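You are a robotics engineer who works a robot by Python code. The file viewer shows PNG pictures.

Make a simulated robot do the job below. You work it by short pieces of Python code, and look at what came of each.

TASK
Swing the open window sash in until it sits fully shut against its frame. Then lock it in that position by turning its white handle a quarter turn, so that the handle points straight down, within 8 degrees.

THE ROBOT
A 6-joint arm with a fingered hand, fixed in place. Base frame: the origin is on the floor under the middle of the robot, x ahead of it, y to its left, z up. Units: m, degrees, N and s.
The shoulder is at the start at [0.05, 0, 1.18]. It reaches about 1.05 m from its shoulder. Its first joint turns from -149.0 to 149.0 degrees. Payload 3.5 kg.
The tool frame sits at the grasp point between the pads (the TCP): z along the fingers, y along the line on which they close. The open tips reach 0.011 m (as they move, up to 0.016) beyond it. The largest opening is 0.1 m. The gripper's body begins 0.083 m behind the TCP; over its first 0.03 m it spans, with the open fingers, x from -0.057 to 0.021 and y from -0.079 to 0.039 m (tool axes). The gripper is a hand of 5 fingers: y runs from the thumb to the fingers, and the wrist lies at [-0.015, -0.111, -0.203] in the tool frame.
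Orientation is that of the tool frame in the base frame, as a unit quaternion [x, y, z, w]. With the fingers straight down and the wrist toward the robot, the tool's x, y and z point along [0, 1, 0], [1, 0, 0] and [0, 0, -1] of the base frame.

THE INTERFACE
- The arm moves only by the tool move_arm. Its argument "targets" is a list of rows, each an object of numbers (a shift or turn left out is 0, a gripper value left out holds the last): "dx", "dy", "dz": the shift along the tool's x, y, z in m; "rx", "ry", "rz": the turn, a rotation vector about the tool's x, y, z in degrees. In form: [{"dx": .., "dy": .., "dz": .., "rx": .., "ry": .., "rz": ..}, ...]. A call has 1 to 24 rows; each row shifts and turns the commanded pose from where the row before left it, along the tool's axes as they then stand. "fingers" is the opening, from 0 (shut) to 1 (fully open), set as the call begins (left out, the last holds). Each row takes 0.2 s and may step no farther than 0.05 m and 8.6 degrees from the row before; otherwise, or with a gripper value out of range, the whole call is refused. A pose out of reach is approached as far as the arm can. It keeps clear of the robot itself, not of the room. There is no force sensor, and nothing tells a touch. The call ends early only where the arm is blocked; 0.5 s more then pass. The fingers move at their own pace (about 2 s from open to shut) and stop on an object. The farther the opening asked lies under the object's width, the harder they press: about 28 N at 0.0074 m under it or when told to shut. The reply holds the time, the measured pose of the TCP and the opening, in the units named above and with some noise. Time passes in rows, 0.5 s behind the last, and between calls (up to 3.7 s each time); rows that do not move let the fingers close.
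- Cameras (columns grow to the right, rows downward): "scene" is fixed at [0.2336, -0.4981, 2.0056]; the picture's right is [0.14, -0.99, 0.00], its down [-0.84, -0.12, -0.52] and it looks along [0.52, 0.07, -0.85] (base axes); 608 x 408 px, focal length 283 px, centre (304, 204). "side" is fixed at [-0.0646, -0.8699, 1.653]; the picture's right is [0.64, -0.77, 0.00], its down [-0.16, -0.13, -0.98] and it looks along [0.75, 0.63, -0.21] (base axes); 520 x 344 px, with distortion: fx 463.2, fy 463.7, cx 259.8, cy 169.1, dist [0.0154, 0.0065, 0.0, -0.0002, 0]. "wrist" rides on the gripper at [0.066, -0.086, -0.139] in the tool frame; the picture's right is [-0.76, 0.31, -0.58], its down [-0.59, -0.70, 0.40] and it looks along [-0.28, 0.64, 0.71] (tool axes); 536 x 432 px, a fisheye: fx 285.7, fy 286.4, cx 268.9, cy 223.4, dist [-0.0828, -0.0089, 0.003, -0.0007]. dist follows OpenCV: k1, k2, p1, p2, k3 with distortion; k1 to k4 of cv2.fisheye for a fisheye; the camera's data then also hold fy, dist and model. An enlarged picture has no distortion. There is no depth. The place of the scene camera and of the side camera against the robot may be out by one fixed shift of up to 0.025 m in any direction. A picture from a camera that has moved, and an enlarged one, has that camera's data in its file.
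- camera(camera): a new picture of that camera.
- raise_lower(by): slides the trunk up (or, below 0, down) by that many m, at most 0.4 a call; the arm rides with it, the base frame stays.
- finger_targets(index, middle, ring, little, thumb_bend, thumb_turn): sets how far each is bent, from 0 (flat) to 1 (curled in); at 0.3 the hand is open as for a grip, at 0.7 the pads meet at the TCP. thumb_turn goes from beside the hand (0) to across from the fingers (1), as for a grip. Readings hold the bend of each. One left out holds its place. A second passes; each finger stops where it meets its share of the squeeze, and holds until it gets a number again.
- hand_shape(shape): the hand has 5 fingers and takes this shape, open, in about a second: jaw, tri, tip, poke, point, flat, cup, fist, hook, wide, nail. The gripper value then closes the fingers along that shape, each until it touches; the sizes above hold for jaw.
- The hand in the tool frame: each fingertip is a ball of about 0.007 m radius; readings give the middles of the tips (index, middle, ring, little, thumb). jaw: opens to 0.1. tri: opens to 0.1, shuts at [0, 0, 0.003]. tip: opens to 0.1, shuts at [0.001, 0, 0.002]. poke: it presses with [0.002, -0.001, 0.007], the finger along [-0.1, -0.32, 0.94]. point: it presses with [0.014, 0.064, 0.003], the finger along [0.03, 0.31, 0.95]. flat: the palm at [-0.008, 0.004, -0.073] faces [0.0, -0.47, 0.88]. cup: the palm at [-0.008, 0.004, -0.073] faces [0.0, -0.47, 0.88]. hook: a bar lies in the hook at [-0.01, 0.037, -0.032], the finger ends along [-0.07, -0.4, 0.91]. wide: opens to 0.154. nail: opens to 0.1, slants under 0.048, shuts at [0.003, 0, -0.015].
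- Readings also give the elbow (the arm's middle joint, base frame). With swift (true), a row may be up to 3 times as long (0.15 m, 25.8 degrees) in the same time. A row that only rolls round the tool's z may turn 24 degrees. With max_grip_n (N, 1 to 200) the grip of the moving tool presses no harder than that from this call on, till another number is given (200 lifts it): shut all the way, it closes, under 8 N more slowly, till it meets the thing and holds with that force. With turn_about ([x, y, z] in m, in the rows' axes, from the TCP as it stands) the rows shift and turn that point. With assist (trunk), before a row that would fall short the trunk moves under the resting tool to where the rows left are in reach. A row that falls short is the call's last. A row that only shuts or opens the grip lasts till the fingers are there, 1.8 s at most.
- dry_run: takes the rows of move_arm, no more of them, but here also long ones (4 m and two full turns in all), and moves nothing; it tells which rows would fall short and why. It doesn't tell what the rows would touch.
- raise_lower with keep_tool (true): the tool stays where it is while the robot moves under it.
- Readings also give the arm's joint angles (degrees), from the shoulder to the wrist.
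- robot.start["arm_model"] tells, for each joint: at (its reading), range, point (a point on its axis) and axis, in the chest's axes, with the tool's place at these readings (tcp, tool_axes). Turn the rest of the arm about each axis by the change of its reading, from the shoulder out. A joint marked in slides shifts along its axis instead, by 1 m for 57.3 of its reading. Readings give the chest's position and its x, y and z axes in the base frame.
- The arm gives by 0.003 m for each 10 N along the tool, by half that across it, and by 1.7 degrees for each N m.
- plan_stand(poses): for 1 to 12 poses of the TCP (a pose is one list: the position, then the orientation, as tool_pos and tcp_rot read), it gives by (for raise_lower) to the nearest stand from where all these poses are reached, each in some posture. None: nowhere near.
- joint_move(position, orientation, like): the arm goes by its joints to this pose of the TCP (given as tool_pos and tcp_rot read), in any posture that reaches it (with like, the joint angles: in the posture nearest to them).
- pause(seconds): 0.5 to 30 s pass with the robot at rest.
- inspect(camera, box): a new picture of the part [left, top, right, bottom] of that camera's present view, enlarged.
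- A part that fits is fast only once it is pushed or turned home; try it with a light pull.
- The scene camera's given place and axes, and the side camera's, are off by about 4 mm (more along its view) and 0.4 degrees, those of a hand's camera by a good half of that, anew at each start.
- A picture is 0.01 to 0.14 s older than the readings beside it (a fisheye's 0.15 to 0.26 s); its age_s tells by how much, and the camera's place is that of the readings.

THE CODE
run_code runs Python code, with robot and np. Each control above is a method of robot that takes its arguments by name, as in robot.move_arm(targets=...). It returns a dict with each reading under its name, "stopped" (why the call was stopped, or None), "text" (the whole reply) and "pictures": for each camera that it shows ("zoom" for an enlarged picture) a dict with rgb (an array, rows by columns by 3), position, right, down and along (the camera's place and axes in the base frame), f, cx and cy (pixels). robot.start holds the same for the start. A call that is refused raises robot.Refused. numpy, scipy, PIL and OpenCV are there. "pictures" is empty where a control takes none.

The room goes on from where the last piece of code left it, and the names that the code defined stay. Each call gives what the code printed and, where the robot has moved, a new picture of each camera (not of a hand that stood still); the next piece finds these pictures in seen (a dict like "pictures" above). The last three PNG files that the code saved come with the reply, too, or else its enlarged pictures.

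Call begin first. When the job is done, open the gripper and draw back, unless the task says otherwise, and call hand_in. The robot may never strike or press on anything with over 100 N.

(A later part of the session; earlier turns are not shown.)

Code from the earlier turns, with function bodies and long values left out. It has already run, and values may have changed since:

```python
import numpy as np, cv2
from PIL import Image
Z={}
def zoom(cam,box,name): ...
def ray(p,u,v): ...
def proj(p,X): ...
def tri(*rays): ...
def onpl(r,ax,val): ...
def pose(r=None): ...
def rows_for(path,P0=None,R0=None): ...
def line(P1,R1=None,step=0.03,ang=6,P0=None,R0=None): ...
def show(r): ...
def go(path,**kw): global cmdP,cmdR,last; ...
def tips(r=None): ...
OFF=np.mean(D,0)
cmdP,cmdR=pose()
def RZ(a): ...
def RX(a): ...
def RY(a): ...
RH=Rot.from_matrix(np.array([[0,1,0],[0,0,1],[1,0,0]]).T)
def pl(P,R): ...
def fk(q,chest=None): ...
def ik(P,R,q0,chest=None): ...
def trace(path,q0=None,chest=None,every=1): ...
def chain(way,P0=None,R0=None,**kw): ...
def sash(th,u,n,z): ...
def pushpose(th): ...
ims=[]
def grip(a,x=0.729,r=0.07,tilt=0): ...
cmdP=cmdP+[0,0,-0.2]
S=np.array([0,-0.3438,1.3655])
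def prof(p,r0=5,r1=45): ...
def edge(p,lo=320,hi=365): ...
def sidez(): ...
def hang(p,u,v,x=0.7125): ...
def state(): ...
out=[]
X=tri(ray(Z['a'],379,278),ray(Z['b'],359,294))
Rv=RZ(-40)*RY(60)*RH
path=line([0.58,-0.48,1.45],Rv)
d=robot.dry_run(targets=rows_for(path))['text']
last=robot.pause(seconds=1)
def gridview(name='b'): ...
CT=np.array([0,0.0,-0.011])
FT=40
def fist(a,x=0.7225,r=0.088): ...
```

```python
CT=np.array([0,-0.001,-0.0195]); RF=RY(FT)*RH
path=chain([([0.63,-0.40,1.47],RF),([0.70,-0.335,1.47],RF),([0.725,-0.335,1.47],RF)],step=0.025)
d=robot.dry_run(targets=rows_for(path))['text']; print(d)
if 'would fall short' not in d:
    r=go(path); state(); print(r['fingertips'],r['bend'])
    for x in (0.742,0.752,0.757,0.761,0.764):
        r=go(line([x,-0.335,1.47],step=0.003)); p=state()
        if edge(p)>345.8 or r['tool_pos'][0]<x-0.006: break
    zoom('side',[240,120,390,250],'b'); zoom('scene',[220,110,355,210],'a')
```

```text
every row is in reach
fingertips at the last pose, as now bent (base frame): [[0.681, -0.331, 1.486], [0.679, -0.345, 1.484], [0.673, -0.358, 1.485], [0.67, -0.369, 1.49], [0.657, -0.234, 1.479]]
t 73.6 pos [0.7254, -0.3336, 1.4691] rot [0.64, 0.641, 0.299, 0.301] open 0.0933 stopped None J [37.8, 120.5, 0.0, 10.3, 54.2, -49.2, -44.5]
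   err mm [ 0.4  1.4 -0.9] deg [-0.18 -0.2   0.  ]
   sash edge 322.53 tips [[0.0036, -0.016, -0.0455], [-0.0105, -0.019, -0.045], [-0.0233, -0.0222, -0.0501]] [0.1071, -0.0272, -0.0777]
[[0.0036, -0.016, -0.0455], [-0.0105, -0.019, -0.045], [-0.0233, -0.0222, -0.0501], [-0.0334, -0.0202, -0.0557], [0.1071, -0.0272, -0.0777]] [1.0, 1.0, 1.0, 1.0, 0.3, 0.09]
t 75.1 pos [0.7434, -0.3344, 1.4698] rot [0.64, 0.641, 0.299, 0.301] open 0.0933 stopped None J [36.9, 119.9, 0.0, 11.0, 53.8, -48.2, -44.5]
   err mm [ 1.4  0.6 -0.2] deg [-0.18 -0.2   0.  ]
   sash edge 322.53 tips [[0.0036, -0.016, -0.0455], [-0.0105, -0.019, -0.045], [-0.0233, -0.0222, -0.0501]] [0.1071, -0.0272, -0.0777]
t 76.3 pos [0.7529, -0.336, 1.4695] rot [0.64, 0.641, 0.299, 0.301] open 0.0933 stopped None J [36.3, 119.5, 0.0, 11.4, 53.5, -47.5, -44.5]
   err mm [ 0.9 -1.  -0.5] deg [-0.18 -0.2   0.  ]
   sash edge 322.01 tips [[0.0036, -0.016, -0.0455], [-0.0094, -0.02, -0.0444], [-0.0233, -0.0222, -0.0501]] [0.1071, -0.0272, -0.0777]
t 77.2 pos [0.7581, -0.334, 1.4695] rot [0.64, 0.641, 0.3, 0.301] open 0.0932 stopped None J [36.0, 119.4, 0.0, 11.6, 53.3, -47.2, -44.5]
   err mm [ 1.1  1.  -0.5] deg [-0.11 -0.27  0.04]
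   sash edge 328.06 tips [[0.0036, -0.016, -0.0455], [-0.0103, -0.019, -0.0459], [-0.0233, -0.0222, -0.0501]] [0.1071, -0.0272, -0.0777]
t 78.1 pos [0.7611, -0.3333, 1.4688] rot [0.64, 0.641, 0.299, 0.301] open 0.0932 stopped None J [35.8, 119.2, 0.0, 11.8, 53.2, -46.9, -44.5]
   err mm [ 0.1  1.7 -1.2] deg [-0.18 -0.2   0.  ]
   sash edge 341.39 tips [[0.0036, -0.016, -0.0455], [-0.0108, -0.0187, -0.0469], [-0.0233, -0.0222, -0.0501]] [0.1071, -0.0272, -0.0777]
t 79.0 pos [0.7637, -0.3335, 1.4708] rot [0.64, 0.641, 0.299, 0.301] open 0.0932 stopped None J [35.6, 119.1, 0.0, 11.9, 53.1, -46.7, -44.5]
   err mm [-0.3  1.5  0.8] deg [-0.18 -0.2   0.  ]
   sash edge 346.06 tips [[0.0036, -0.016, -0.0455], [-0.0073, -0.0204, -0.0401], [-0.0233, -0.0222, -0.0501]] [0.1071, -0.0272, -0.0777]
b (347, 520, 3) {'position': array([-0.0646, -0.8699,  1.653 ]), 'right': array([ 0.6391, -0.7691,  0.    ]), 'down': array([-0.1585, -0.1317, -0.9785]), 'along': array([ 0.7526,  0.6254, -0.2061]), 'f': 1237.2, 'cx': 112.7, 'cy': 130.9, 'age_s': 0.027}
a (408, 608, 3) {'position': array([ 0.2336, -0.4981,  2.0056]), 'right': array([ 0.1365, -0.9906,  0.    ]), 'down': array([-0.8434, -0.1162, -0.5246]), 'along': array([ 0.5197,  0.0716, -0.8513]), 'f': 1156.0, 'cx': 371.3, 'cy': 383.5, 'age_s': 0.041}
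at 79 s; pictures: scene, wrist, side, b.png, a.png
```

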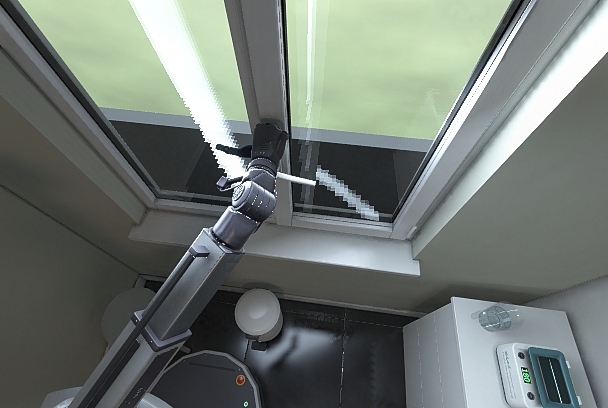

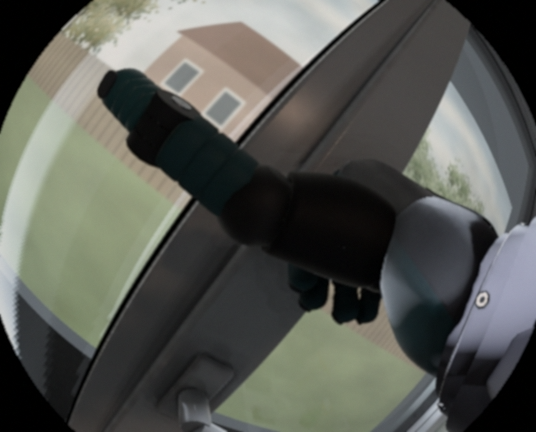

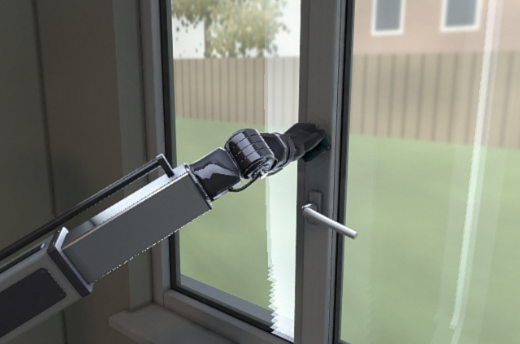

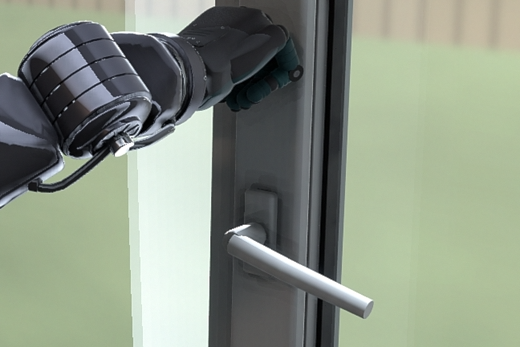

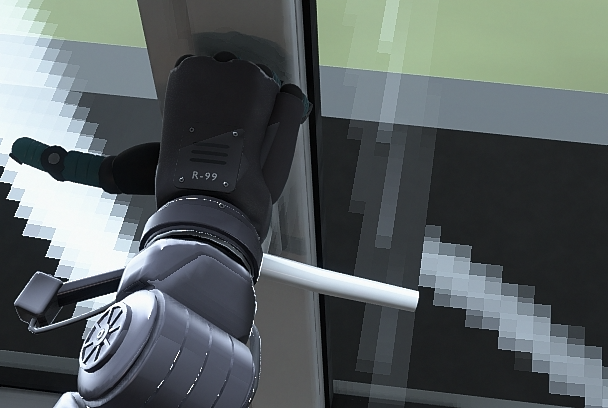

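```python
r=go(line([0.75,-0.335,1.47],step=0.004)); 
r=go(chain([([0.70,-0.40,1.44],RF),fist(-12,0.715),fist(-2,0.7225)],step=0.02)); state(); print(r['fingertips'],r['bend'])
zoom('wrist',[110,120,400,400],'w'); zoom('side',[270,165,390,265],'b'); zoom('scene',[240,140,355,220],'a')
```

```text
t 80.3 pos [0.7508, -0.3344, 1.4705] rot [0.64, 0.641, 0.299, 0.301] open 0.0932 stopped None J [36.4, 119.7, 0.0, 11.3, 53.5, -47.7, -44.5]
   err mm [0.8 0.6 0.5] deg [-0.18 -0.2   0.  ]
t 83.2 pos [0.7378, -0.4308, 1.3573] rot [0.635, 0.646, 0.287, 0.311] open 0.0932 stopped None J [43.8, 109.2, 0.0, 11.4, 67.4, -48.3, -62.9]
   err mm [-0.3  1.4  0.5] deg [-0.14 -0.05 -0.01]
   sash edge 337.22 tips [[0.0036, -0.016, -0.0455], [-0.0098, -0.0187, -0.0458], [-0.0233, -0.0222, -0.0501]] [0.1071, -0.0272, -0.0777]
[[0.0036, -0.016, -0.0455], [-0.0098, -0.0187, -0.0458], [-0.0233, -0.0222, -0.0501], [-0.0334, -0.0202, -0.0557], [0.1071, -0.0272, -0.0777]] [1.0, 1.0, 1.0, 1.0, 0.3, 0.09]
w (536, 536, 3) {'position': array([ 0.5769, -0.365 ,  1.3769]), 'right': array([-0.2451, -0.735 ,  0.6321]), 'down': array([-0.145 , -0.617 , -0.7735]), 'along': array([ 0.9586, -0.2812,  0.0446]), 'f': 365.2, 'cx': 303.8, 'cy': 181.5, 'age_s': 0.22}
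b (347, 520, 3) {'position': array([-0.0646, -0.8699,  1.653 ]), 'right': array([ 0.6391, -0.7691,  0.    ]), 'down': array([-0.1585, -0.1317, -0.9785]), 'along': array([ 0.7526,  0.6254, -0.2061]), 'f': 1609.6, 'cx': 16.2, 'cy': 14.0, 'age_s': 0.026}
a (408, 608, 3) {'position': array([ 0.2336, -0.4981,  2.0056]), 'right': array([ 0.1365, -0.9906,  0.    ]), 'down': array([-0.8434, -0.1162, -0.5246]), 'along': array([ 0.5197,  0.0716, -0.8513]), 'f': 1444.9, 'cx': 337.1, 'cy': 326.4, 'age_s': 0.04}
at 83 s; pictures: scene, wrist, side, w.png, b.png, a.png
```

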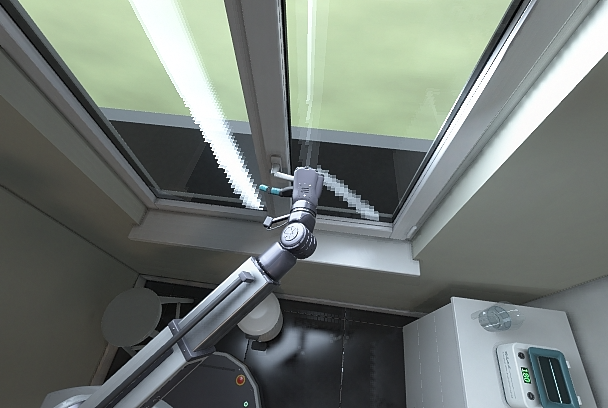

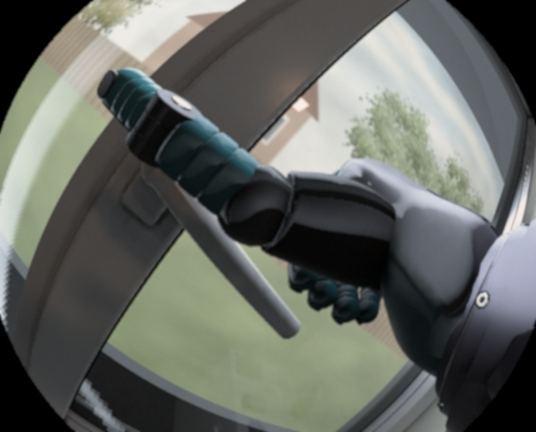

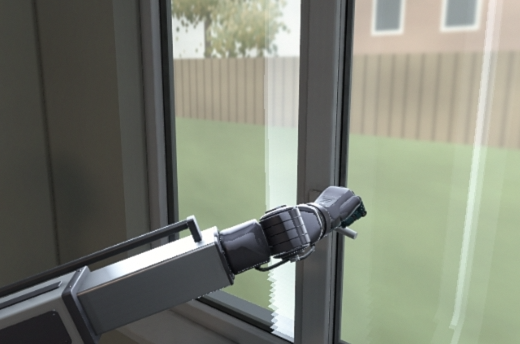

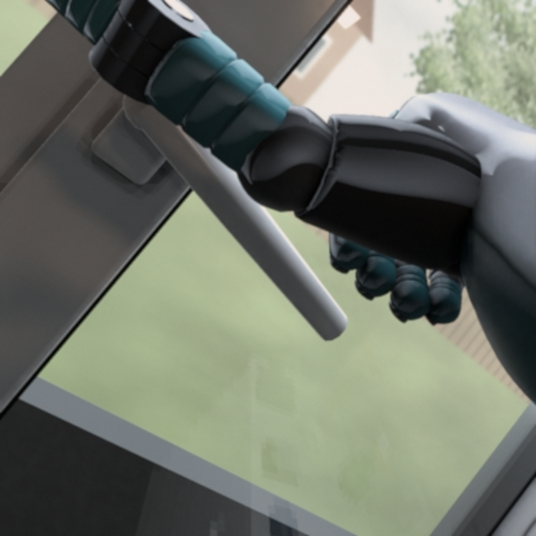

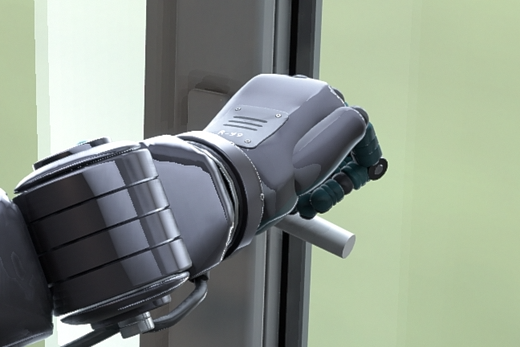

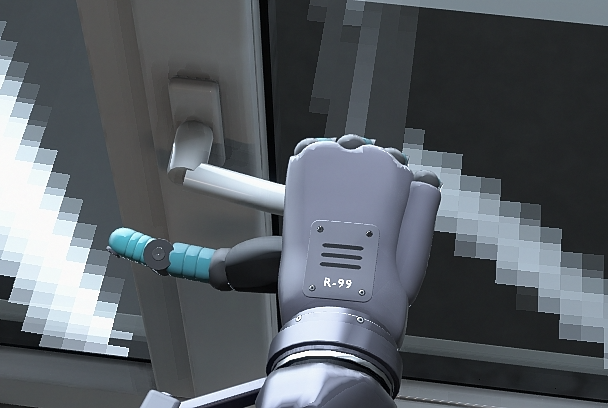

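```python
def edge(p,r0=0,r1=16):
    a=p['rgb'][r0:r1].astype(float).mean(0); g=a[:,1]-a[:,2]
    ref=np.median(g[365:385]); lo=np.median(g[290:305]); thr=(ref+lo)/2
    i=365
    while g[i]>thr and i>300: i-=1
    return i+(thr-g[i])/(g[i+1]-g[i])
now=sidez()
print([round(edge(p),2) for p in ims],[round(edge(p),2) for p in out],round(edge(now),2))
Image.fromarray(np.vstack([ims[-1]['rgb'][:120],now['rgb'][:120]])).resize((1040,480),Image.LANCZOS).save('a.png')
```

```text
[np.float64(344.89), np.float64(347.43), np.float64(347.53)] [np.float64(335.45), np.float64(327.87), np.float64(324.35)] 347.39
at 83 s; pictures: a.png
```

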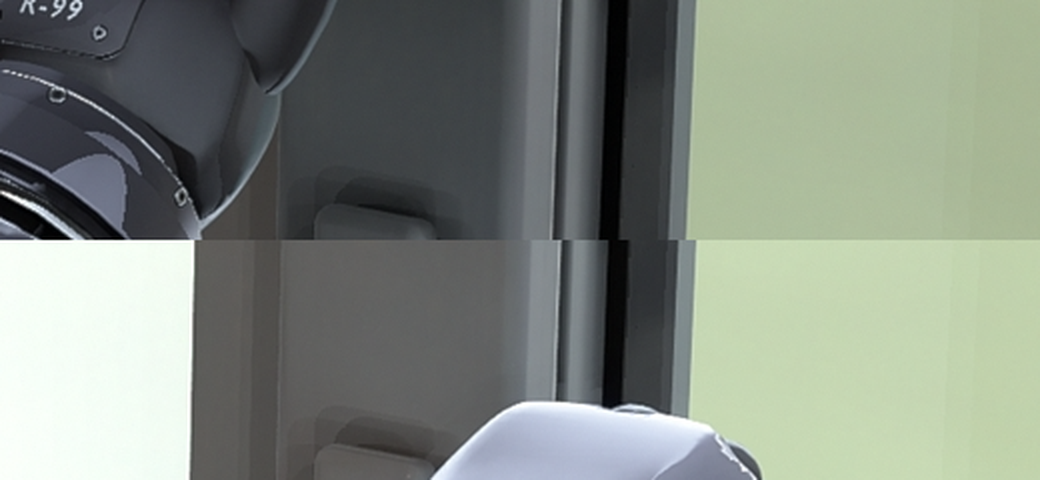

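```python
def lag(a):
    P,R=pose(); e=RX(a).inv().apply(P-cmdP)*1000; return e.round(1)
def step(a0,a1,x,d=2.0):
    n=max(1,int(np.ceil(abs(a1-a0)/d)))
    go([fist(a,x) for a in np.linspace(a0,a1,n+1)[1:]]); l=lag(a1); print('   a',a1,'lag x,rad,tan',l); p=state(); return l,p
pics=[]; A=-2
for a1,x in ((8,0.724),(12,0.725),(15,0.726),(18,0.727),(21,0.728),(24,0.728)):
    l,p=step(A,a1,x); A=a1; pics.append(robot.inspect(camera='side',box=[290,170,390,260])['pictures']['zoom'])
    if l[2]>7.5 or edge(p)<346: break
Image.fromarray(np.vstack([np.hstack([q['rgb'] for q in (pics+pics[-1:]*6)[i:i+3]]) for i in (0,3)])).save('b.png')
zoom('wrist',[110,120,400,400],'w');
```

```text
t 84.7 pos [0.7414, -0.43, 1.3425] rot [0.66, 0.619, 0.343, 0.252] open 0.0932 stopped None J [44.1, 107.6, 0.0, 11.4, 69.3, -48.5, -55.1]
   err mm [ 1.8 -0.7  0.9] deg [0.09 0.1  0.11]
   a 8 lag x,rad,tan [ 1.8 -0.6  1. ]
   sash edge 347.43 tips [[0.0036, -0.016, -0.0455], [-0.0098, -0.0187, -0.0458], [-0.0233, -0.0222, -0.0501]] [0.1071, -0.0272, -0.0777]
t 85.4 pos [0.7419, -0.4259, 1.3356] rot [0.668, 0.606, 0.365, 0.231] open 0.0932 stopped None J [44.1, 107.0, 0.0, 11.3, 70.1, -48.3, -52.3]
   err mm [ 1.3  1.5 -0.1] deg [-0.01 -0.14  0.02]
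   a 12 lag x,rad,tan [ 1.3  1.5 -0.4]
   sash edge 347.49 tips [[0.0036, -0.016, -0.0455], [-0.0098, -0.0187, -0.0458], [-0.0233, -0.0222, -0.0501]] [0.1071, -0.0272, -0.0777]
t 86.3 pos [0.7404, -0.4255, 1.3352] rot [0.674, 0.597, 0.378, 0.214] open 0.0932 stopped None J [44.1, 106.8, 0.0, 11.3, 69.9, -48.5, -49.4]
   err mm [-1.2  0.3  3.8] deg [-0.27  0.05 -0.03]
   a 15 lag x,rad,tan [-1.2  1.2  3.6]
   sash edge 347.47 tips [[0.0036, -0.016, -0.0455], [-0.0098, -0.0185, -0.0439], [-0.0233, -0.0222, -0.0501]] [0.1071, -0.0272, -0.0777]
t 86.9 pos [0.7388, -0.4242, 1.3357] rot [0.678, 0.588, 0.394, 0.198] open 0.0932 stopped None J [44.2, 106.5, 0.0, 11.4, 70.8, -48.8, -47.3]
   err mm [-3.8 -0.3  8.6] deg [-0.45 -0.14  0.08]
   a 18 lag x,rad,tan [-3.8  2.3  8.3]
   sash edge 347.44 tips [[0.0036, -0.016, -0.0455], [-0.0095, -0.0176, -0.0463], [-0.0233, -0.0222, -0.0501]] [0.1071, -0.0272, -0.0777]
w (536, 536, 3) {'position': array([ 0.5784, -0.3714,  1.3757]), 'right': array([-0.2426, -0.9058,  0.3472]), 'down': array([-0.1422, -0.3208, -0.9364]), 'along': array([ 0.9596, -0.2766, -0.051 ]), 'f': 365.2, 'cx': 303.8, 'cy': 181.5, 'age_s': 0.201}
at 87 s; pictures: scene, wrist, side, b.png, w.png
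```

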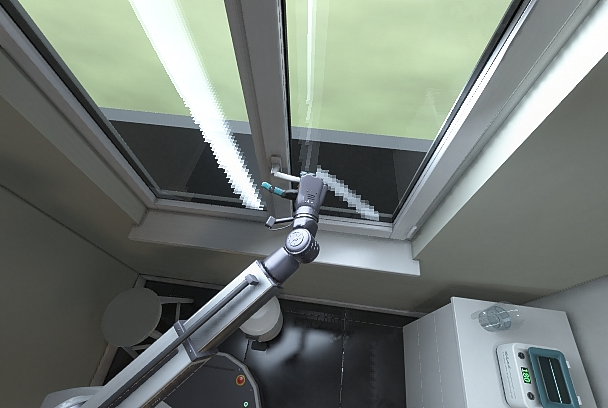

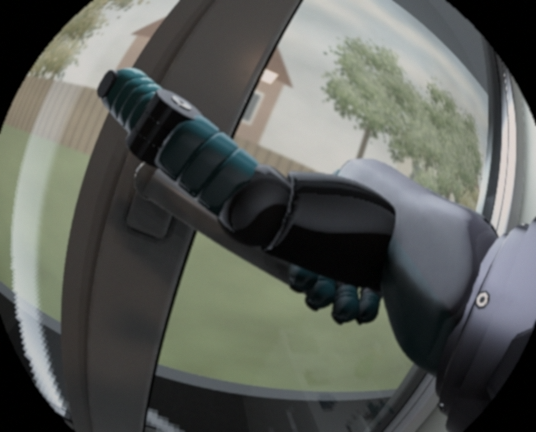

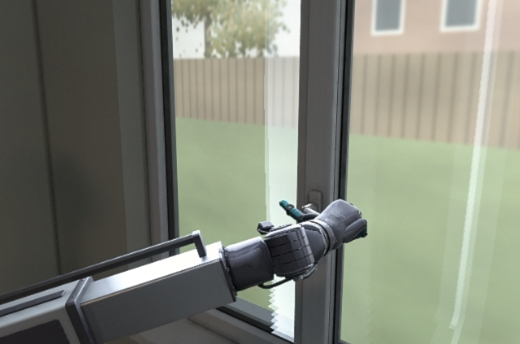

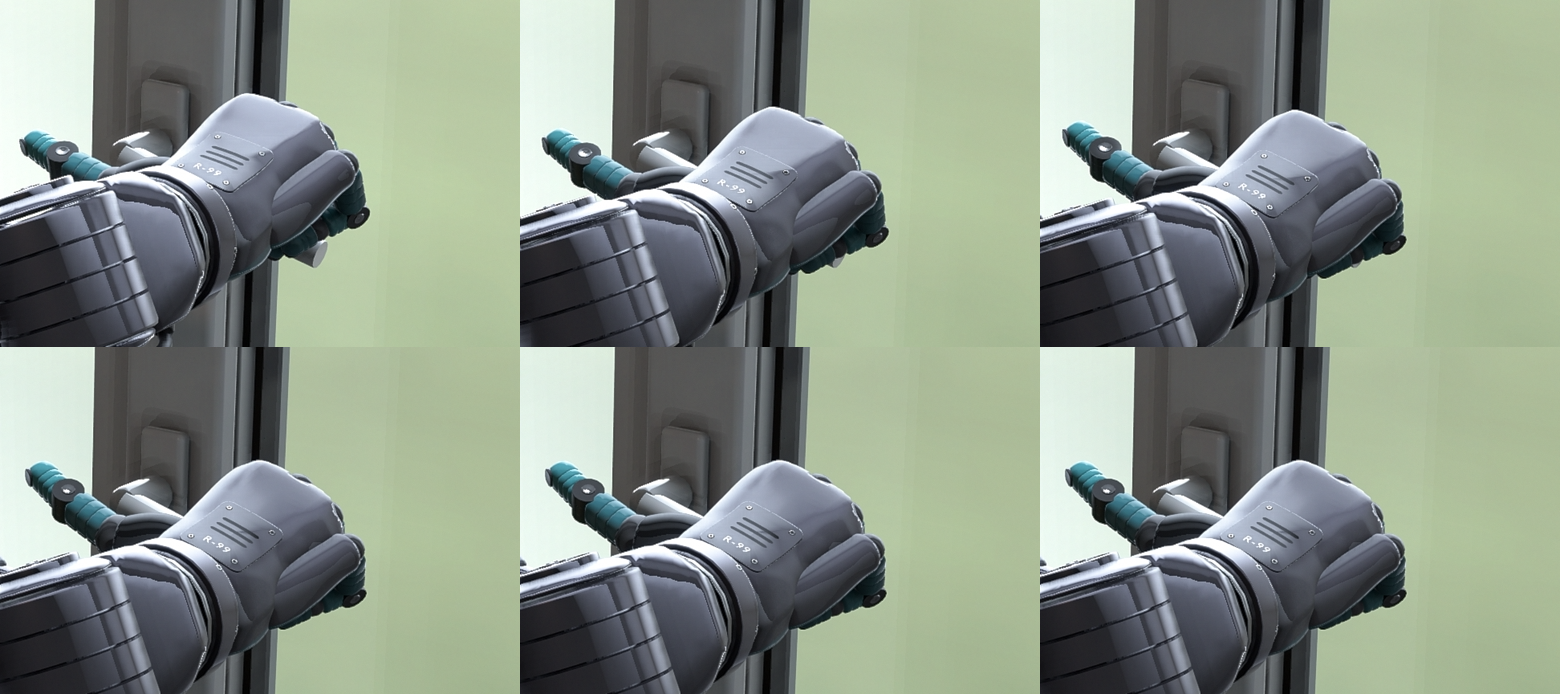

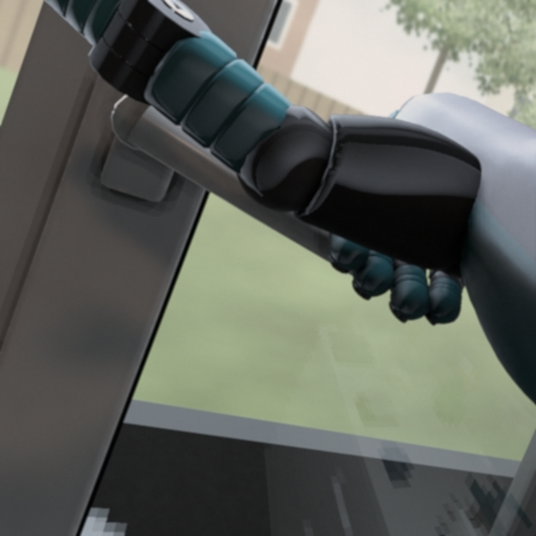

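```python
def force(a):
    P,R=pose(); e=R.inv().apply(P-cmdP)*1000; F=R.apply(e/np.array([0.15,0.15,0.3])); return RX(a).inv().apply(F).round(0)
RR=0.097
def step(a0,a1,x,d=2.0):
    n=max(1,int(np.ceil(abs(a1-a0)/d)))
    go([fist(a,x,RR) for a in np.linspace(a0,a1,n+1)[1:]]); F=force(a1); P,R=pose(); c=P+R.apply(CT)-S
    print('   a',a1,'actual',round(np.degrees(np.arctan2(-c[2],-c[1])),1),'F x,rad,tan',F,'|F|',np.linalg.norm(F).round()); p=state(); return F,p
go([fist(a,0.725) for a in (15,12,9,7)]); go([fist(7,0.725,RR)])
A=7
for a1,x in ((12,0.726),(16,0.728),(18,0.729),(19.5,0.730),(21,0.730),(22.5,0.730),(24,0.730),(26,0.730)):
    F,p=step(A,a1,x); A=a1
    if np.linalg.norm(F)>56 or edge(p)<346: break
zoom('wrist',[110,120,400,400],'w');zoom('side',[270,165,390,265],'b'); zoom('scene',[240,140,355,220],'a');
```

```text
t 88.2 pos [0.7413, -0.4292, 1.3438] rot [0.658, 0.621, 0.338, 0.26] open 0.0932 stopped None J [44.0, 107.7, 0.0, 11.4, 69.2, -48.5, -56.1]
   err mm [0.7 0.5 0.7] deg [-0.   -0.11 -0.05]
t 88.7 pos [0.7423, -0.4371, 1.3411] rot [0.657, 0.622, 0.338, 0.259] open 0.0932 stopped None J [44.6, 107.5, 0.0, 11.7, 69.8, -48.9, -56.6]
   err mm [ 1.7  1.5 -0.9] deg [ 0.   -0.05  0.13]
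t 89.7 pos [0.7415, -0.4355, 1.3335] rot [0.667, 0.607, 0.364, 0.231] open 0.0932 stopped None J [44.6, 106.7, 0.0, 11.7, 70.7, -48.9, -52.9]
   err mm [-0.1  0.7 -0.3] deg [-0.15 -0.08  0.14]
   a 12 actual 12.3 F x,rad,tan [-1.  4. -3.] |F| 5.0
   sash edge 347.43 tips [[0.0036, -0.016, -0.0455], [-0.0089, -0.0197, -0.0442], [-0.0233, -0.0222, -0.0501]] [0.1071, -0.0272, -0.0777]
t 90.5 pos [0.7407, -0.4347, 1.3332] rot [0.676, 0.593, 0.385, 0.208] open 0.0932 stopped None J [44.6, 106.3, 0.0, 11.7, 71.0, -48.9, -49.4]
   err mm [-2.9 -0.9  5.7] deg [-0.11 -0.09 -0.05]
   a 16 actual 12.6 F x,rad,tan [-4.  5. 26.] |F| 27.0
   sash edge 347.46 tips [[0.0036, -0.016, -0.0455], [-0.0084, -0.018, -0.0461], [-0.0233, -0.0222, -0.0501]] [0.1071, -0.0272, -0.0777]
t 91.0 pos [0.741, -0.433, 1.3325] rot [0.68, 0.588, 0.392, 0.197] open 0.0932 stopped None J [44.6, 106.3, 0.0, 11.7, 70.4, -49.0, -47.4]
   err mm [-3.6 -0.6  8.2] deg [-0.47  0.18 -0.05]
   a 18 actual 13.2 F x,rad,tan [-4. 13. 36.] |F| 38.0
   sash edge 347.48 tips [[0.0036, -0.016, -0.0455], [-0.0093, -0.0173, -0.0466], [-0.0233, -0.0222, -0.0501]] [0.1071, -0.0272, -0.0777]
t 91.8 pos [0.7419, -0.4329, 1.3316] rot [0.682, 0.583, 0.4, 0.187] open 0.0932 stopped None J [44.5, 106.1, 0.0, 11.8, 70.9, -49.0, -46.3]
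   err mm [-3.7 -1.6  9.6] deg [-0.38  0.2   0.06]
   a 19.5 actual 13.7 F x,rad,tan [-2. 11. 44.] |F| 45.0
   sash edge 347.45 tips [[0.0036, -0.016, -0.0455], [-0.0094, -0.0161, -0.0501], [-0.0233, -0.0222, -0.0501]] [0.1071, -0.0272, -0.0777]
t 92.5 pos [0.7419, -0.4325, 1.3292] rot [0.684, 0.579, 0.405, 0.179] open 0.0932 stopped None J [44.6, 106.0, 0.0, 11.7, 70.6, -49.1, -45.0]
   err mm [-3.7 -2.4  9.4] deg [-0.69  0.35  0.09]
   a 21 actual 15.2 F x,rad,tan [-1.  8. 45.] |F| 46.0
   sash edge 347.45 tips [[0.0036, -0.016, -0.0455], [-0.0094, -0.0161, -0.0501], [-0.0229, -0.0213, -0.0512]] [0.1071, -0.0272, -0.0777]
t 93.4 pos [0.7403, -0.4308, 1.3268] rot [0.687, 0.573, 0.414, 0.171] open 0.0932 stopped None J [44.6, 105.7, 0.0, 11.6, 71.2, -48.8, -44.0]
   err mm [-5.3 -1.9  9.3] deg [-0.63  0.19 -0.01]
   a 22.5 actual 16.9 F x,rad,tan [-10.  12.  40.] |F| 43.0
   sash edge 347.4 tips [[0.0036, -0.016, -0.0455], [-0.009, -0.0152, -0.0487], [-0.0229, -0.0213, -0.0512]] [0.1071, -0.0272, -0.0777]
t 94.1 pos [0.7407, -0.4302, 1.3264] rot [0.691, 0.566, 0.42, 0.163] open 0.0932 stopped None J [44.5, 105.5, 0.0, 11.6, 71.2, -48.6, -42.7]
   err mm [-4.9 -2.6 11.1] deg [-0.7   0.3  -0.32]
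   a 24 actual 17.2 F x,rad,tan [-5. 14. 51.] |F| 53.0
   sash edge 347.47 tips [[0.0036, -0.016, -0.0455], [-0.0084, -0.0152, -0.0497], [-0.0224, -0.0218, -0.0495]] [0.1071, -0.0272, -0.0777]
t 94.8 pos [0.741, -0.4273, 1.3227] rot [0.693, 0.56, 0.429, 0.15] open 0.0932 stopped None J [44.5, 105.2, 0.0, 11.5, 71.5, -48.8, -41.1]
   err mm [-4.6 -1.5 10.3] deg [-0.76  0.43 -0.12]
   a 26 actual 19.9 F x,rad,tan [-5. 21. 45.] |F| 50.0
   sash edge 347.45 tips [[0.0036, -0.016, -0.0455], [-0.0084, -0.0156, -0.0488], [-0.0224, -0.0218, -0.0495]] [0.1071, -0.0272, -0.0777]
w (536, 536, 3) {'position': array([ 0.5798, -0.3791,  1.3734]), 'right': array([-0.2462, -0.9429,  0.2242]), 'down': array([-0.1541, -0.1903, -0.9695]), 'along': array([ 0.9568, -0.2733, -0.0985]), 'f': 365.2, 'cx': 303.8, 'cy': 181.5, 'age_s': 0.214}
b (347, 520, 3) {'position': array([-0.0646, -0.8699,  1.653 ]), 'right': array([ 0.6391, -0.7691,  0.    ]), 'down': array([-0.1585, -0.1317, -0.9785]), 'along': array([ 0.7526,  0.6254, -0.2061]), 'f': 1609.6, 'cx': 16.2, 'cy': 14.0, 'age_s': 0.019}
a (408, 608, 3) {'position': array([ 0.2336, -0.4981,  2.0056]), 'right': array([ 0.1365, -0.9906,  0.    ]), 'down': array([-0.8434, -0.1162, -0.5246]), 'along': array([ 0.5197,  0.0716, -0.8513]), 'f': 1444.9, 'cx': 337.1, 'cy': 326.4, 'age_s': 0.034}
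at 95 s; pictures: scene, wrist, side, w.png, b.png, a.png
```

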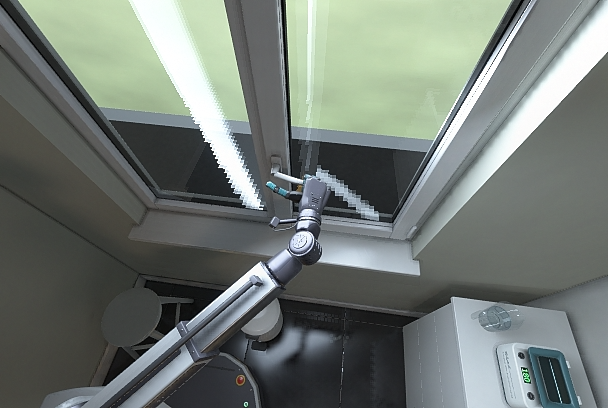

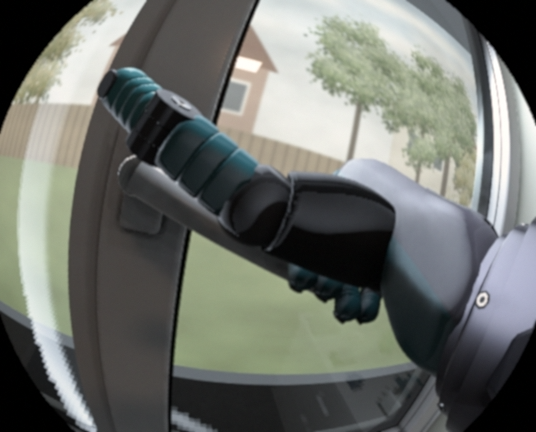

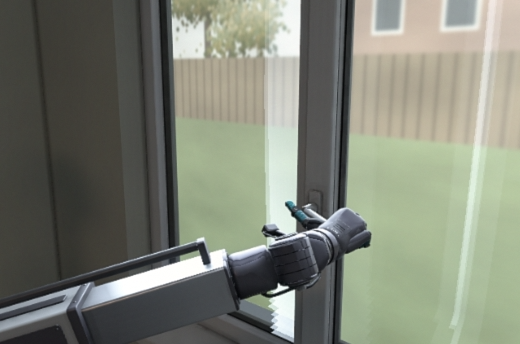

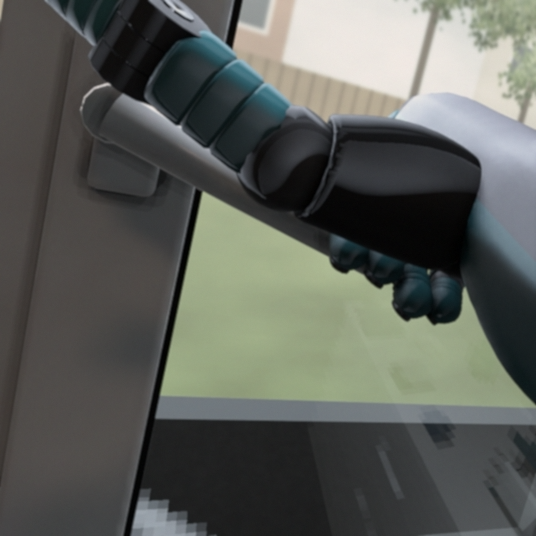

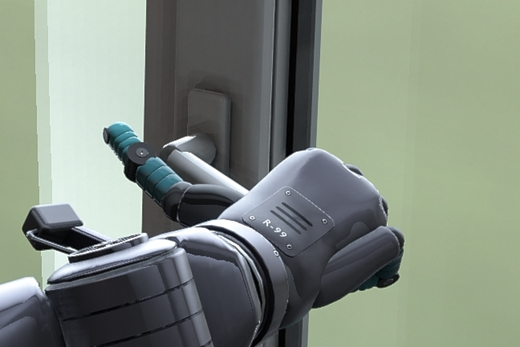

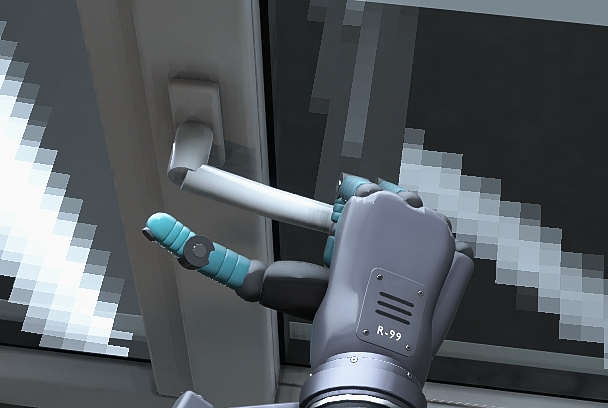

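```python
for a1 in (29,32,36,40,44,48,52,56,60,64):
    F,p=step(A,a1,0.730); A=a1
    if np.linalg.norm(F)>64 or F[2]<20 or edge(p)<346 or last['stopped']: break
zoom('wrist',[90,120,400,400],'w');zoom('side',[260,175,390,285],'b'); zoom('scene',[240,140,355,220],'a');
```

```text
t 95.7 pos [0.7392, -0.4265, 1.3192] rot [0.698, 0.546, 0.443, 0.132] open 0.0932 stopped None J [44.5, 104.8, 0.0, 11.4, 71.9, -48.7, -38.7]
   err mm [-6.4 -3.6 11. ] deg [-0.65  0.49 -0.4 ]
   a 29 actual 22.1 F x,rad,tan [-11.  14.  49.] |F| 52.0
   sash edge 347.44 tips [[0.0036, -0.016, -0.0455], [-0.0084, -0.0156, -0.0488], [-0.0237, -0.0223, -0.0506]] [0.1071, -0.0272, -0.0777]
t 96.6 pos [0.7407, -0.4238, 1.3158] rot [0.7, 0.536, 0.459, 0.113] open 0.0932 stopped None J [44.4, 104.3, 0.0, 11.2, 72.6, -48.6, -36.5]
   err mm [-4.9 -4.  11.7] deg [-0.59  0.36 -0.1 ]
   a 32 actual 24.7 F x,rad,tan [-3. 18. 55.] |F| 58.0
   sash edge 347.46 tips [[0.0036, -0.016, -0.0455], [-0.0084, -0.0156, -0.0488], [-0.0233, -0.0222, -0.0504]] [0.1071, -0.0272, -0.0777]
t 97.3 pos [0.74, -0.4197, 1.3088] rot [0.704, 0.519, 0.476, 0.09] open 0.0932 stopped None J [44.2, 103.6, 0.0, 11.1, 73.1, -48.3, -33.4]
   err mm [-5.6 -4.3  9.8] deg [-0.76  0.41 -0.25]
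   a 36 actual 29.6 F x,rad,tan [-9. 15. 46.] |F| 49.0
   sash edge 347.46 tips [[0.0036, -0.016, -0.0455], [-0.0084, -0.0156, -0.0488], [-0.0233, -0.0222, -0.0504]] [0.1071, -0.0272, -0.0777]
t 98.2 pos [0.7404, -0.4141, 1.3046] rot [0.707, 0.5, 0.495, 0.066] open 0.0932 stopped None J [44.1, 102.9, 0.0, 10.8, 74.2, -48.0, -30.4]
   err mm [-5.2 -3.6 10.5] deg [-0.62  0.3  -0.43]
   a 40 actual 33.7 F x,rad,tan [-7. 26. 46.] |F| 53.0
   sash edge 347.47 tips [[0.0036, -0.016, -0.0455], [-0.0084, -0.0156, -0.0488], [-0.0233, -0.0222, -0.0504]] [0.1071, -0.0272, -0.0777]
t 98.9 pos [0.741, -0.4111, 1.3005] rot [0.708, 0.486, 0.51, 0.042] open 0.0932 stopped None J [43.9, 102.4, 0.0, 10.7, 74.6, -48.0, -27.4]
   err mm [-4.6 -5.7 10.8] deg [-1.01  0.43 -0.13]
   a 44 actual 36.8 F x,rad,tan [-2. 22. 54.] |F| 58.0
   sash edge 347.39 tips [[0.0036, -0.016, -0.0455], [-0.0084, -0.0156, -0.0488], [-0.0233, -0.0222, -0.0504]] [0.1071, -0.0272, -0.0777]
t 99.8 pos [0.7404, -0.4062, 1.2951] rot [0.709, 0.466, 0.528, 0.019] open 0.0932 stopped None J [43.7, 101.8, 0.0, 10.4, 75.5, -47.5, -24.5]
   err mm [-5.2 -6.2  9.6] deg [-0.97  0.23 -0.35]
   a 48 actual 41.3 F x,rad,tan [-6. 19. 50.] |F| 54.0
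   sash edge 347.45 tips [[0.0036, -0.016, -0.0455], [-0.0084, -0.0156, -0.0488], [-0.0233, -0.0222, -0.0504]] [0.1071, -0.0272, -0.0777]
t 100.5 pos [0.7396, -0.4025, 1.2904] rot [0.71, 0.449, 0.543, -0.008] open 0.0932 stopped None J [43.6, 101.3, 0.0, 10.2, 75.9, -47.7, -21.0]
   err mm [-6.  -8.3  8.6] deg [-0.94  0.49 -0.09]
   a 52 actual 44.9 F x,rad,tan [-9. 11. 52.] |F| 54.0
   sash edge 347.47 tips [[0.0036, -0.016, -0.0455], [-0.0084, -0.0156, -0.0488], [-0.0233, -0.0222, -0.0504]] [0.1071, -0.0272, -0.0777]
t 101.4 pos [0.7396, -0.3963, 1.2869] rot [0.707, 0.429, 0.561, -0.035] open 0.0932 stopped None J [43.3, 100.7, 0.0, 9.9, 76.9, -47.4, -17.9]
   err mm [-6.  -8.   8.4] deg [-0.57  0.24  0.12]
   a 56 actual 49.1 F x,rad,tan [-10.  16.  50.] |F| 53.0
   sash edge 347.45 tips [[0.0036, -0.016, -0.0455], [-0.0084, -0.0156, -0.0488], [-0.0233, -0.0222, -0.0504]] [0.1071, -0.0272, -0.0777]
t 102.1 pos [0.7401, -0.391, 1.2828] rot [0.708, 0.409, 0.573, -0.059] open 0.0932 stopped None J [43.0, 100.3, 0.0, 9.7, 77.1, -47.0, -14.5]
   err mm [-5.5 -8.9  7.2] deg [-0.75  0.59 -0.02]
   a 60 actual 53.2 F x,rad,tan [-7. 11. 50.] |F| 52.0
   sash edge 347.45 tips [[0.0036, -0.016, -0.0455], [-0.0084, -0.0156, -0.0488], [-0.0233, -0.0222, -0.0504]] [0.1071, -0.0272, -0.0777]
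t 103.0 pos [0.7416, -0.3856, 1.2798] rot [0.705, 0.39, 0.587, -0.082] open 0.0932 stopped None J [42.6, 99.7, 0.0, 9.4, 77.8, -46.5, -11.6]
   err mm [-4.  -9.9  6.6] deg [-0.96  0.47  0.03]
   a 64 actual 56.9 F x,rad,tan [ 1. 10. 56.] |F| 57.0
   sash edge 347.5 tips [[0.0036, -0.016, -0.0455], [-0.0084, -0.0156, -0.0488], [-0.0233, -0.0222, -0.0504]] [0.1071, -0.0272, -0.0777]
w (536, 536, 3) {'position': array([ 0.5802, -0.3758,  1.3498]), 'right': array([-0.2498, -0.8825, -0.3985]), 'down': array([-0.1529,  0.4423, -0.8837]), 'along': array([ 0.9561, -0.1598, -0.2454]), 'f': 325.6, 'cx': 328.9, 'cy': 183.2, 'age_s': 0.211}
b (347, 520, 3) {'position': array([-0.0646, -0.8699,  1.653 ]), 'right': array([ 0.6391, -0.7691,  0.    ]), 'down': array([-0.1585, -0.1317, -0.9785]), 'along': array([ 0.7526,  0.6254, -0.2061]), 'f': 1463.1, 'cx': 54.2, 'cy': -18.8, 'age_s': 0.05}
a (408, 608, 3) {'position': array([ 0.2336, -0.4981,  2.0056]), 'right': array([ 0.1365, -0.9906,  0.    ]), 'down': array([-0.8434, -0.1162, -0.5246]), 'along': array([ 0.5197,  0.0716, -0.8513]), 'f': 1444.9, 'cx': 337.1, 'cy': 326.4, 'age_s': 0.031}
at 103 s; pictures: scene, wrist, side, w.png, b.png, a.png
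```

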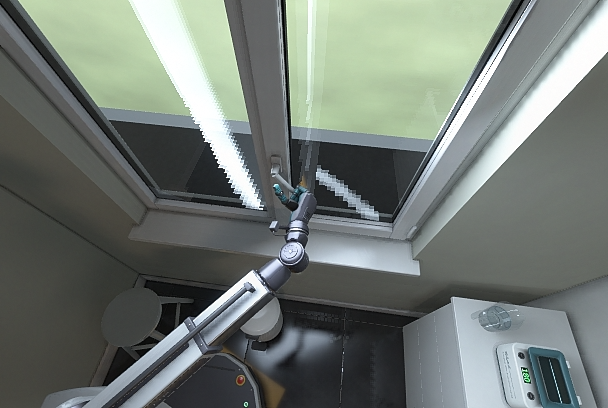

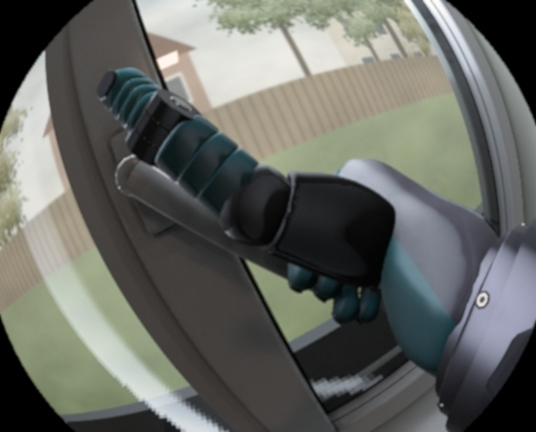

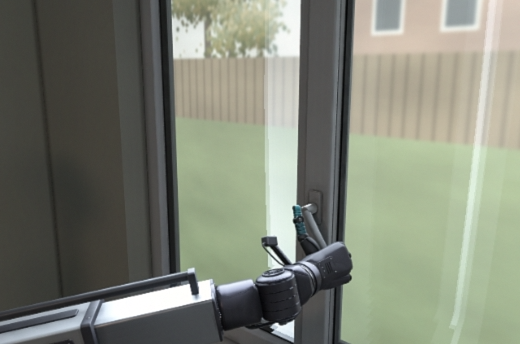

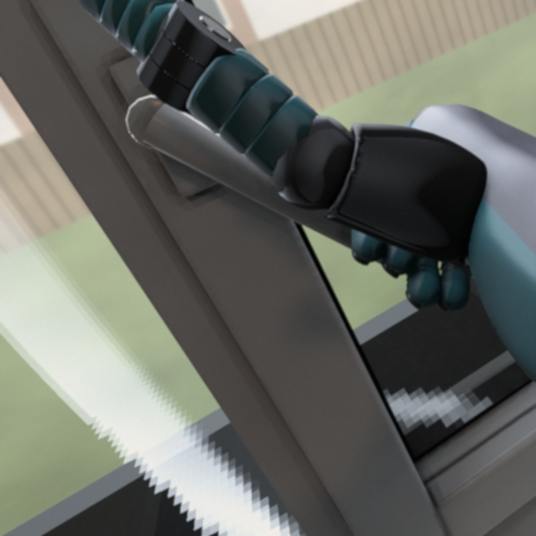

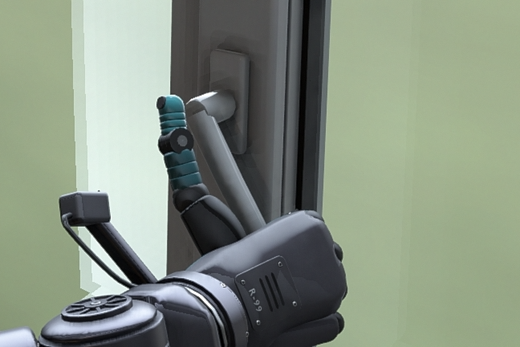

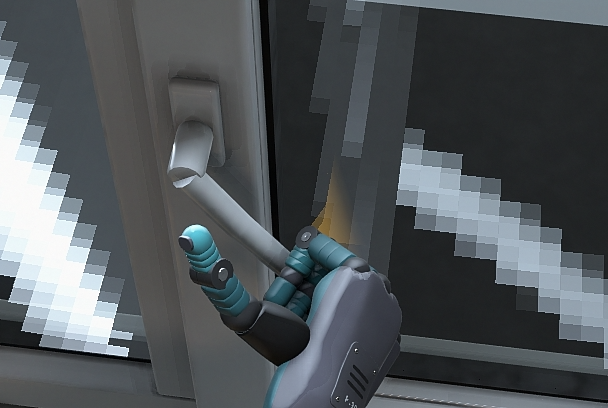

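```python
for a1 in (68,72,76,80,84,88,91,94):
    F,p=step(A,a1,0.730); A=a1
    if np.linalg.norm(F)>66 or F[2]<20 or edge(p)<346 or last['stopped']: break
zoom('wrist',[90,120,400,400],'w');zoom('side',[260,175,390,285],'b'); zoom('scene',[240,140,355,220],'a');
```

```text
t 103.8 pos [0.7406, -0.3784, 1.278] rot [0.7, 0.369, 0.602, -0.106] open 0.0932 stopped None J [42.2, 99.2, 0.0, 9.1, 78.8, -46.1, -8.4]
   err mm [-5.  -9.2  6.8] deg [-0.9   0.19  0.05]
   a 68 actual 61.3 F x,rad,tan [-5. 19. 50.] |F| 54.0
   sash edge 347.46 tips [[0.0036, -0.016, -0.0455], [-0.0084, -0.0156, -0.0488], [-0.0233, -0.0222, -0.0504]] [0.1071, -0.0272, -0.0777]
t 104.7 pos [0.7403, -0.3723, 1.2751] rot [0.696, 0.345, 0.616, -0.131] open 0.0932 stopped None J [41.7, 98.8, 0.0, 8.8, 79.3, -45.4, -4.9]
   err mm [-5.3 -9.7  5.5] deg [-0.59  0.14 -0.14]
   a 72 actual 65.4 F x,rad,tan [-7. 14. 49.] |F| 51.0
   sash edge 347.49 tips [[0.0036, -0.016, -0.0455], [-0.0084, -0.0156, -0.0488], [-0.0233, -0.0222, -0.0504]] [0.1071, -0.0272, -0.0777]
t 105.3 pos [0.7403, -0.3668, 1.2742] rot [0.694, 0.324, 0.624, -0.154] open 0.0932 stopped None J [41.3, 98.6, 0.0, 8.5, 79.2, -45.0, -1.2]
   err mm [ -5.3 -11.    5.7] deg [-0.93  0.6  -0.2 ]
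   a 76 actual 68.7 F x,rad,tan [-5. 18. 55.] |F| 58.0
   sash edge 347.43 tips [[0.0036, -0.016, -0.0455], [-0.0084, -0.0156, -0.0488], [-0.0233, -0.0222, -0.0504]] [0.1071, -0.0272, -0.0777]
t 106.0 pos [0.74, -0.3599, 1.2731] rot [0.686, 0.302, 0.638, -0.178] open 0.0932 stopped None J [40.8, 98.2, 0.0, 8.2, 79.9, -44.4, 2.0]
   err mm [ -5.6 -10.8   5.2] deg [-0.78  0.2  -0.16]
   a 80 actual 73.0 F x,rad,tan [-7. 21. 52.] |F| 57.0
   sash edge 347.41 tips [[0.0036, -0.016, -0.0455], [-0.0084, -0.0156, -0.0488], [-0.0233, -0.0222, -0.0504]] [0.1071, -0.0272, -0.0777]
t 106.7 pos [0.7405, -0.3518, 1.2722] rot [0.68, 0.28, 0.647, -0.2] open 0.0932 stopped None J [40.3, 97.9, 0.0, 7.9, 80.4, -44.0, 5.3]
   err mm [-5.1 -9.6  4.4] deg [-1.01  0.28 -0.24]
   a 84 actual 77.9 F x,rad,tan [-7. 22. 44.] |F| 50.0
   sash edge 347.4 tips [[0.0036, -0.016, -0.0455], [-0.0084, -0.0156, -0.0488], [-0.0233, -0.0222, -0.0504]] [0.1071, -0.0272, -0.0777]
t 107.5 pos [0.7402, -0.3473, 1.2714] rot [0.672, 0.255, 0.657, -0.226] open 0.0932 stopped None J [39.8, 97.6, 0.0, 7.6, 81.0, -43.2, 8.9]
   err mm [ -5.4 -11.9   3.3] deg [-0.62  0.33 -0.21]
   a 88 actual 80.8 F x,rad,tan [-6. 18. 55.] |F| 58.0
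   sash edge 347.41 tips [[0.0036, -0.016, -0.0455], [-0.0084, -0.0156, -0.0488], [-0.0233, -0.0222, -0.0504]] [0.1071, -0.0272, -0.0777]
t 108.2 pos [0.7413, -0.3412, 1.2717] rot [0.666, 0.239, 0.664, -0.245] open 0.0932 stopped None J [39.4, 97.4, 0.0, 7.4, 81.3, -43.0, 11.6]
   err mm [ -4.3 -10.9   3. ] deg [-0.6   0.32 -0.  ]
   a 91 actual 84.4 F x,rad,tan [-2. 21. 50.] |F| 54.0
   sash edge 347.44 tips [[0.0036, -0.016, -0.0455], [-0.0084, -0.0156, -0.0488], [-0.0233, -0.0222, -0.0504]] [0.1071, -0.0272, -0.0777]
t 108.9 pos [0.7394, -0.3372, 1.2719] rot [0.659, 0.223, 0.669, -0.262] open 0.0932 stopped None J [39.0, 97.3, 0.0, 7.2, 81.6, -42.7, 14.0]
   err mm [ -6.2 -11.9   2.3] deg [-0.75  0.31  0.14]
   a 94 actual 86.8 F x,rad,tan [-10.  21.  52.] |F| 57.0
   sash edge 347.46 tips [[0.0036, -0.016, -0.0455], [-0.0084, -0.0156, -0.0488], [-0.0233, -0.0222, -0.0504]] [0.1071, -0.0272, -0.0777]
w (536, 536, 3) {'position': array([ 0.5793, -0.3643,  1.3364]), 'right': array([-0.2478, -0.5623, -0.789 ]), 'down': array([-0.1531,  0.8269, -0.5412]), 'along': array([ 0.9566, -0.0133, -0.291 ]), 'f': 325.6, 'cx': 328.9, 'cy': 183.2, 'age_s': 0.217}
b (347, 520, 3) {'position': array([-0.0646, -0.8699,  1.653 ]), 'right': array([ 0.6391, -0.7691,  0.    ]), 'down': array([-0.1585, -0.1317, -0.9785]), 'along': array([ 0.7526,  0.6254, -0.2061]), 'f': 1463.1, 'cx': 54.2, 'cy': -18.8, 'age_s': 0.023}
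a (408, 608, 3) {'position': array([ 0.2336, -0.4981,  2.0056]), 'right': array([ 0.1365, -0.9906,  0.    ]), 'down': array([-0.8434, -0.1162, -0.5246]), 'along': array([ 0.5197,  0.0716, -0.8513]), 'f': 1444.9, 'cx': 337.1, 'cy': 326.4, 'age_s': 0.037}
at 109 s; pictures: scene, wrist, side, w.png, b.png, a.png
```

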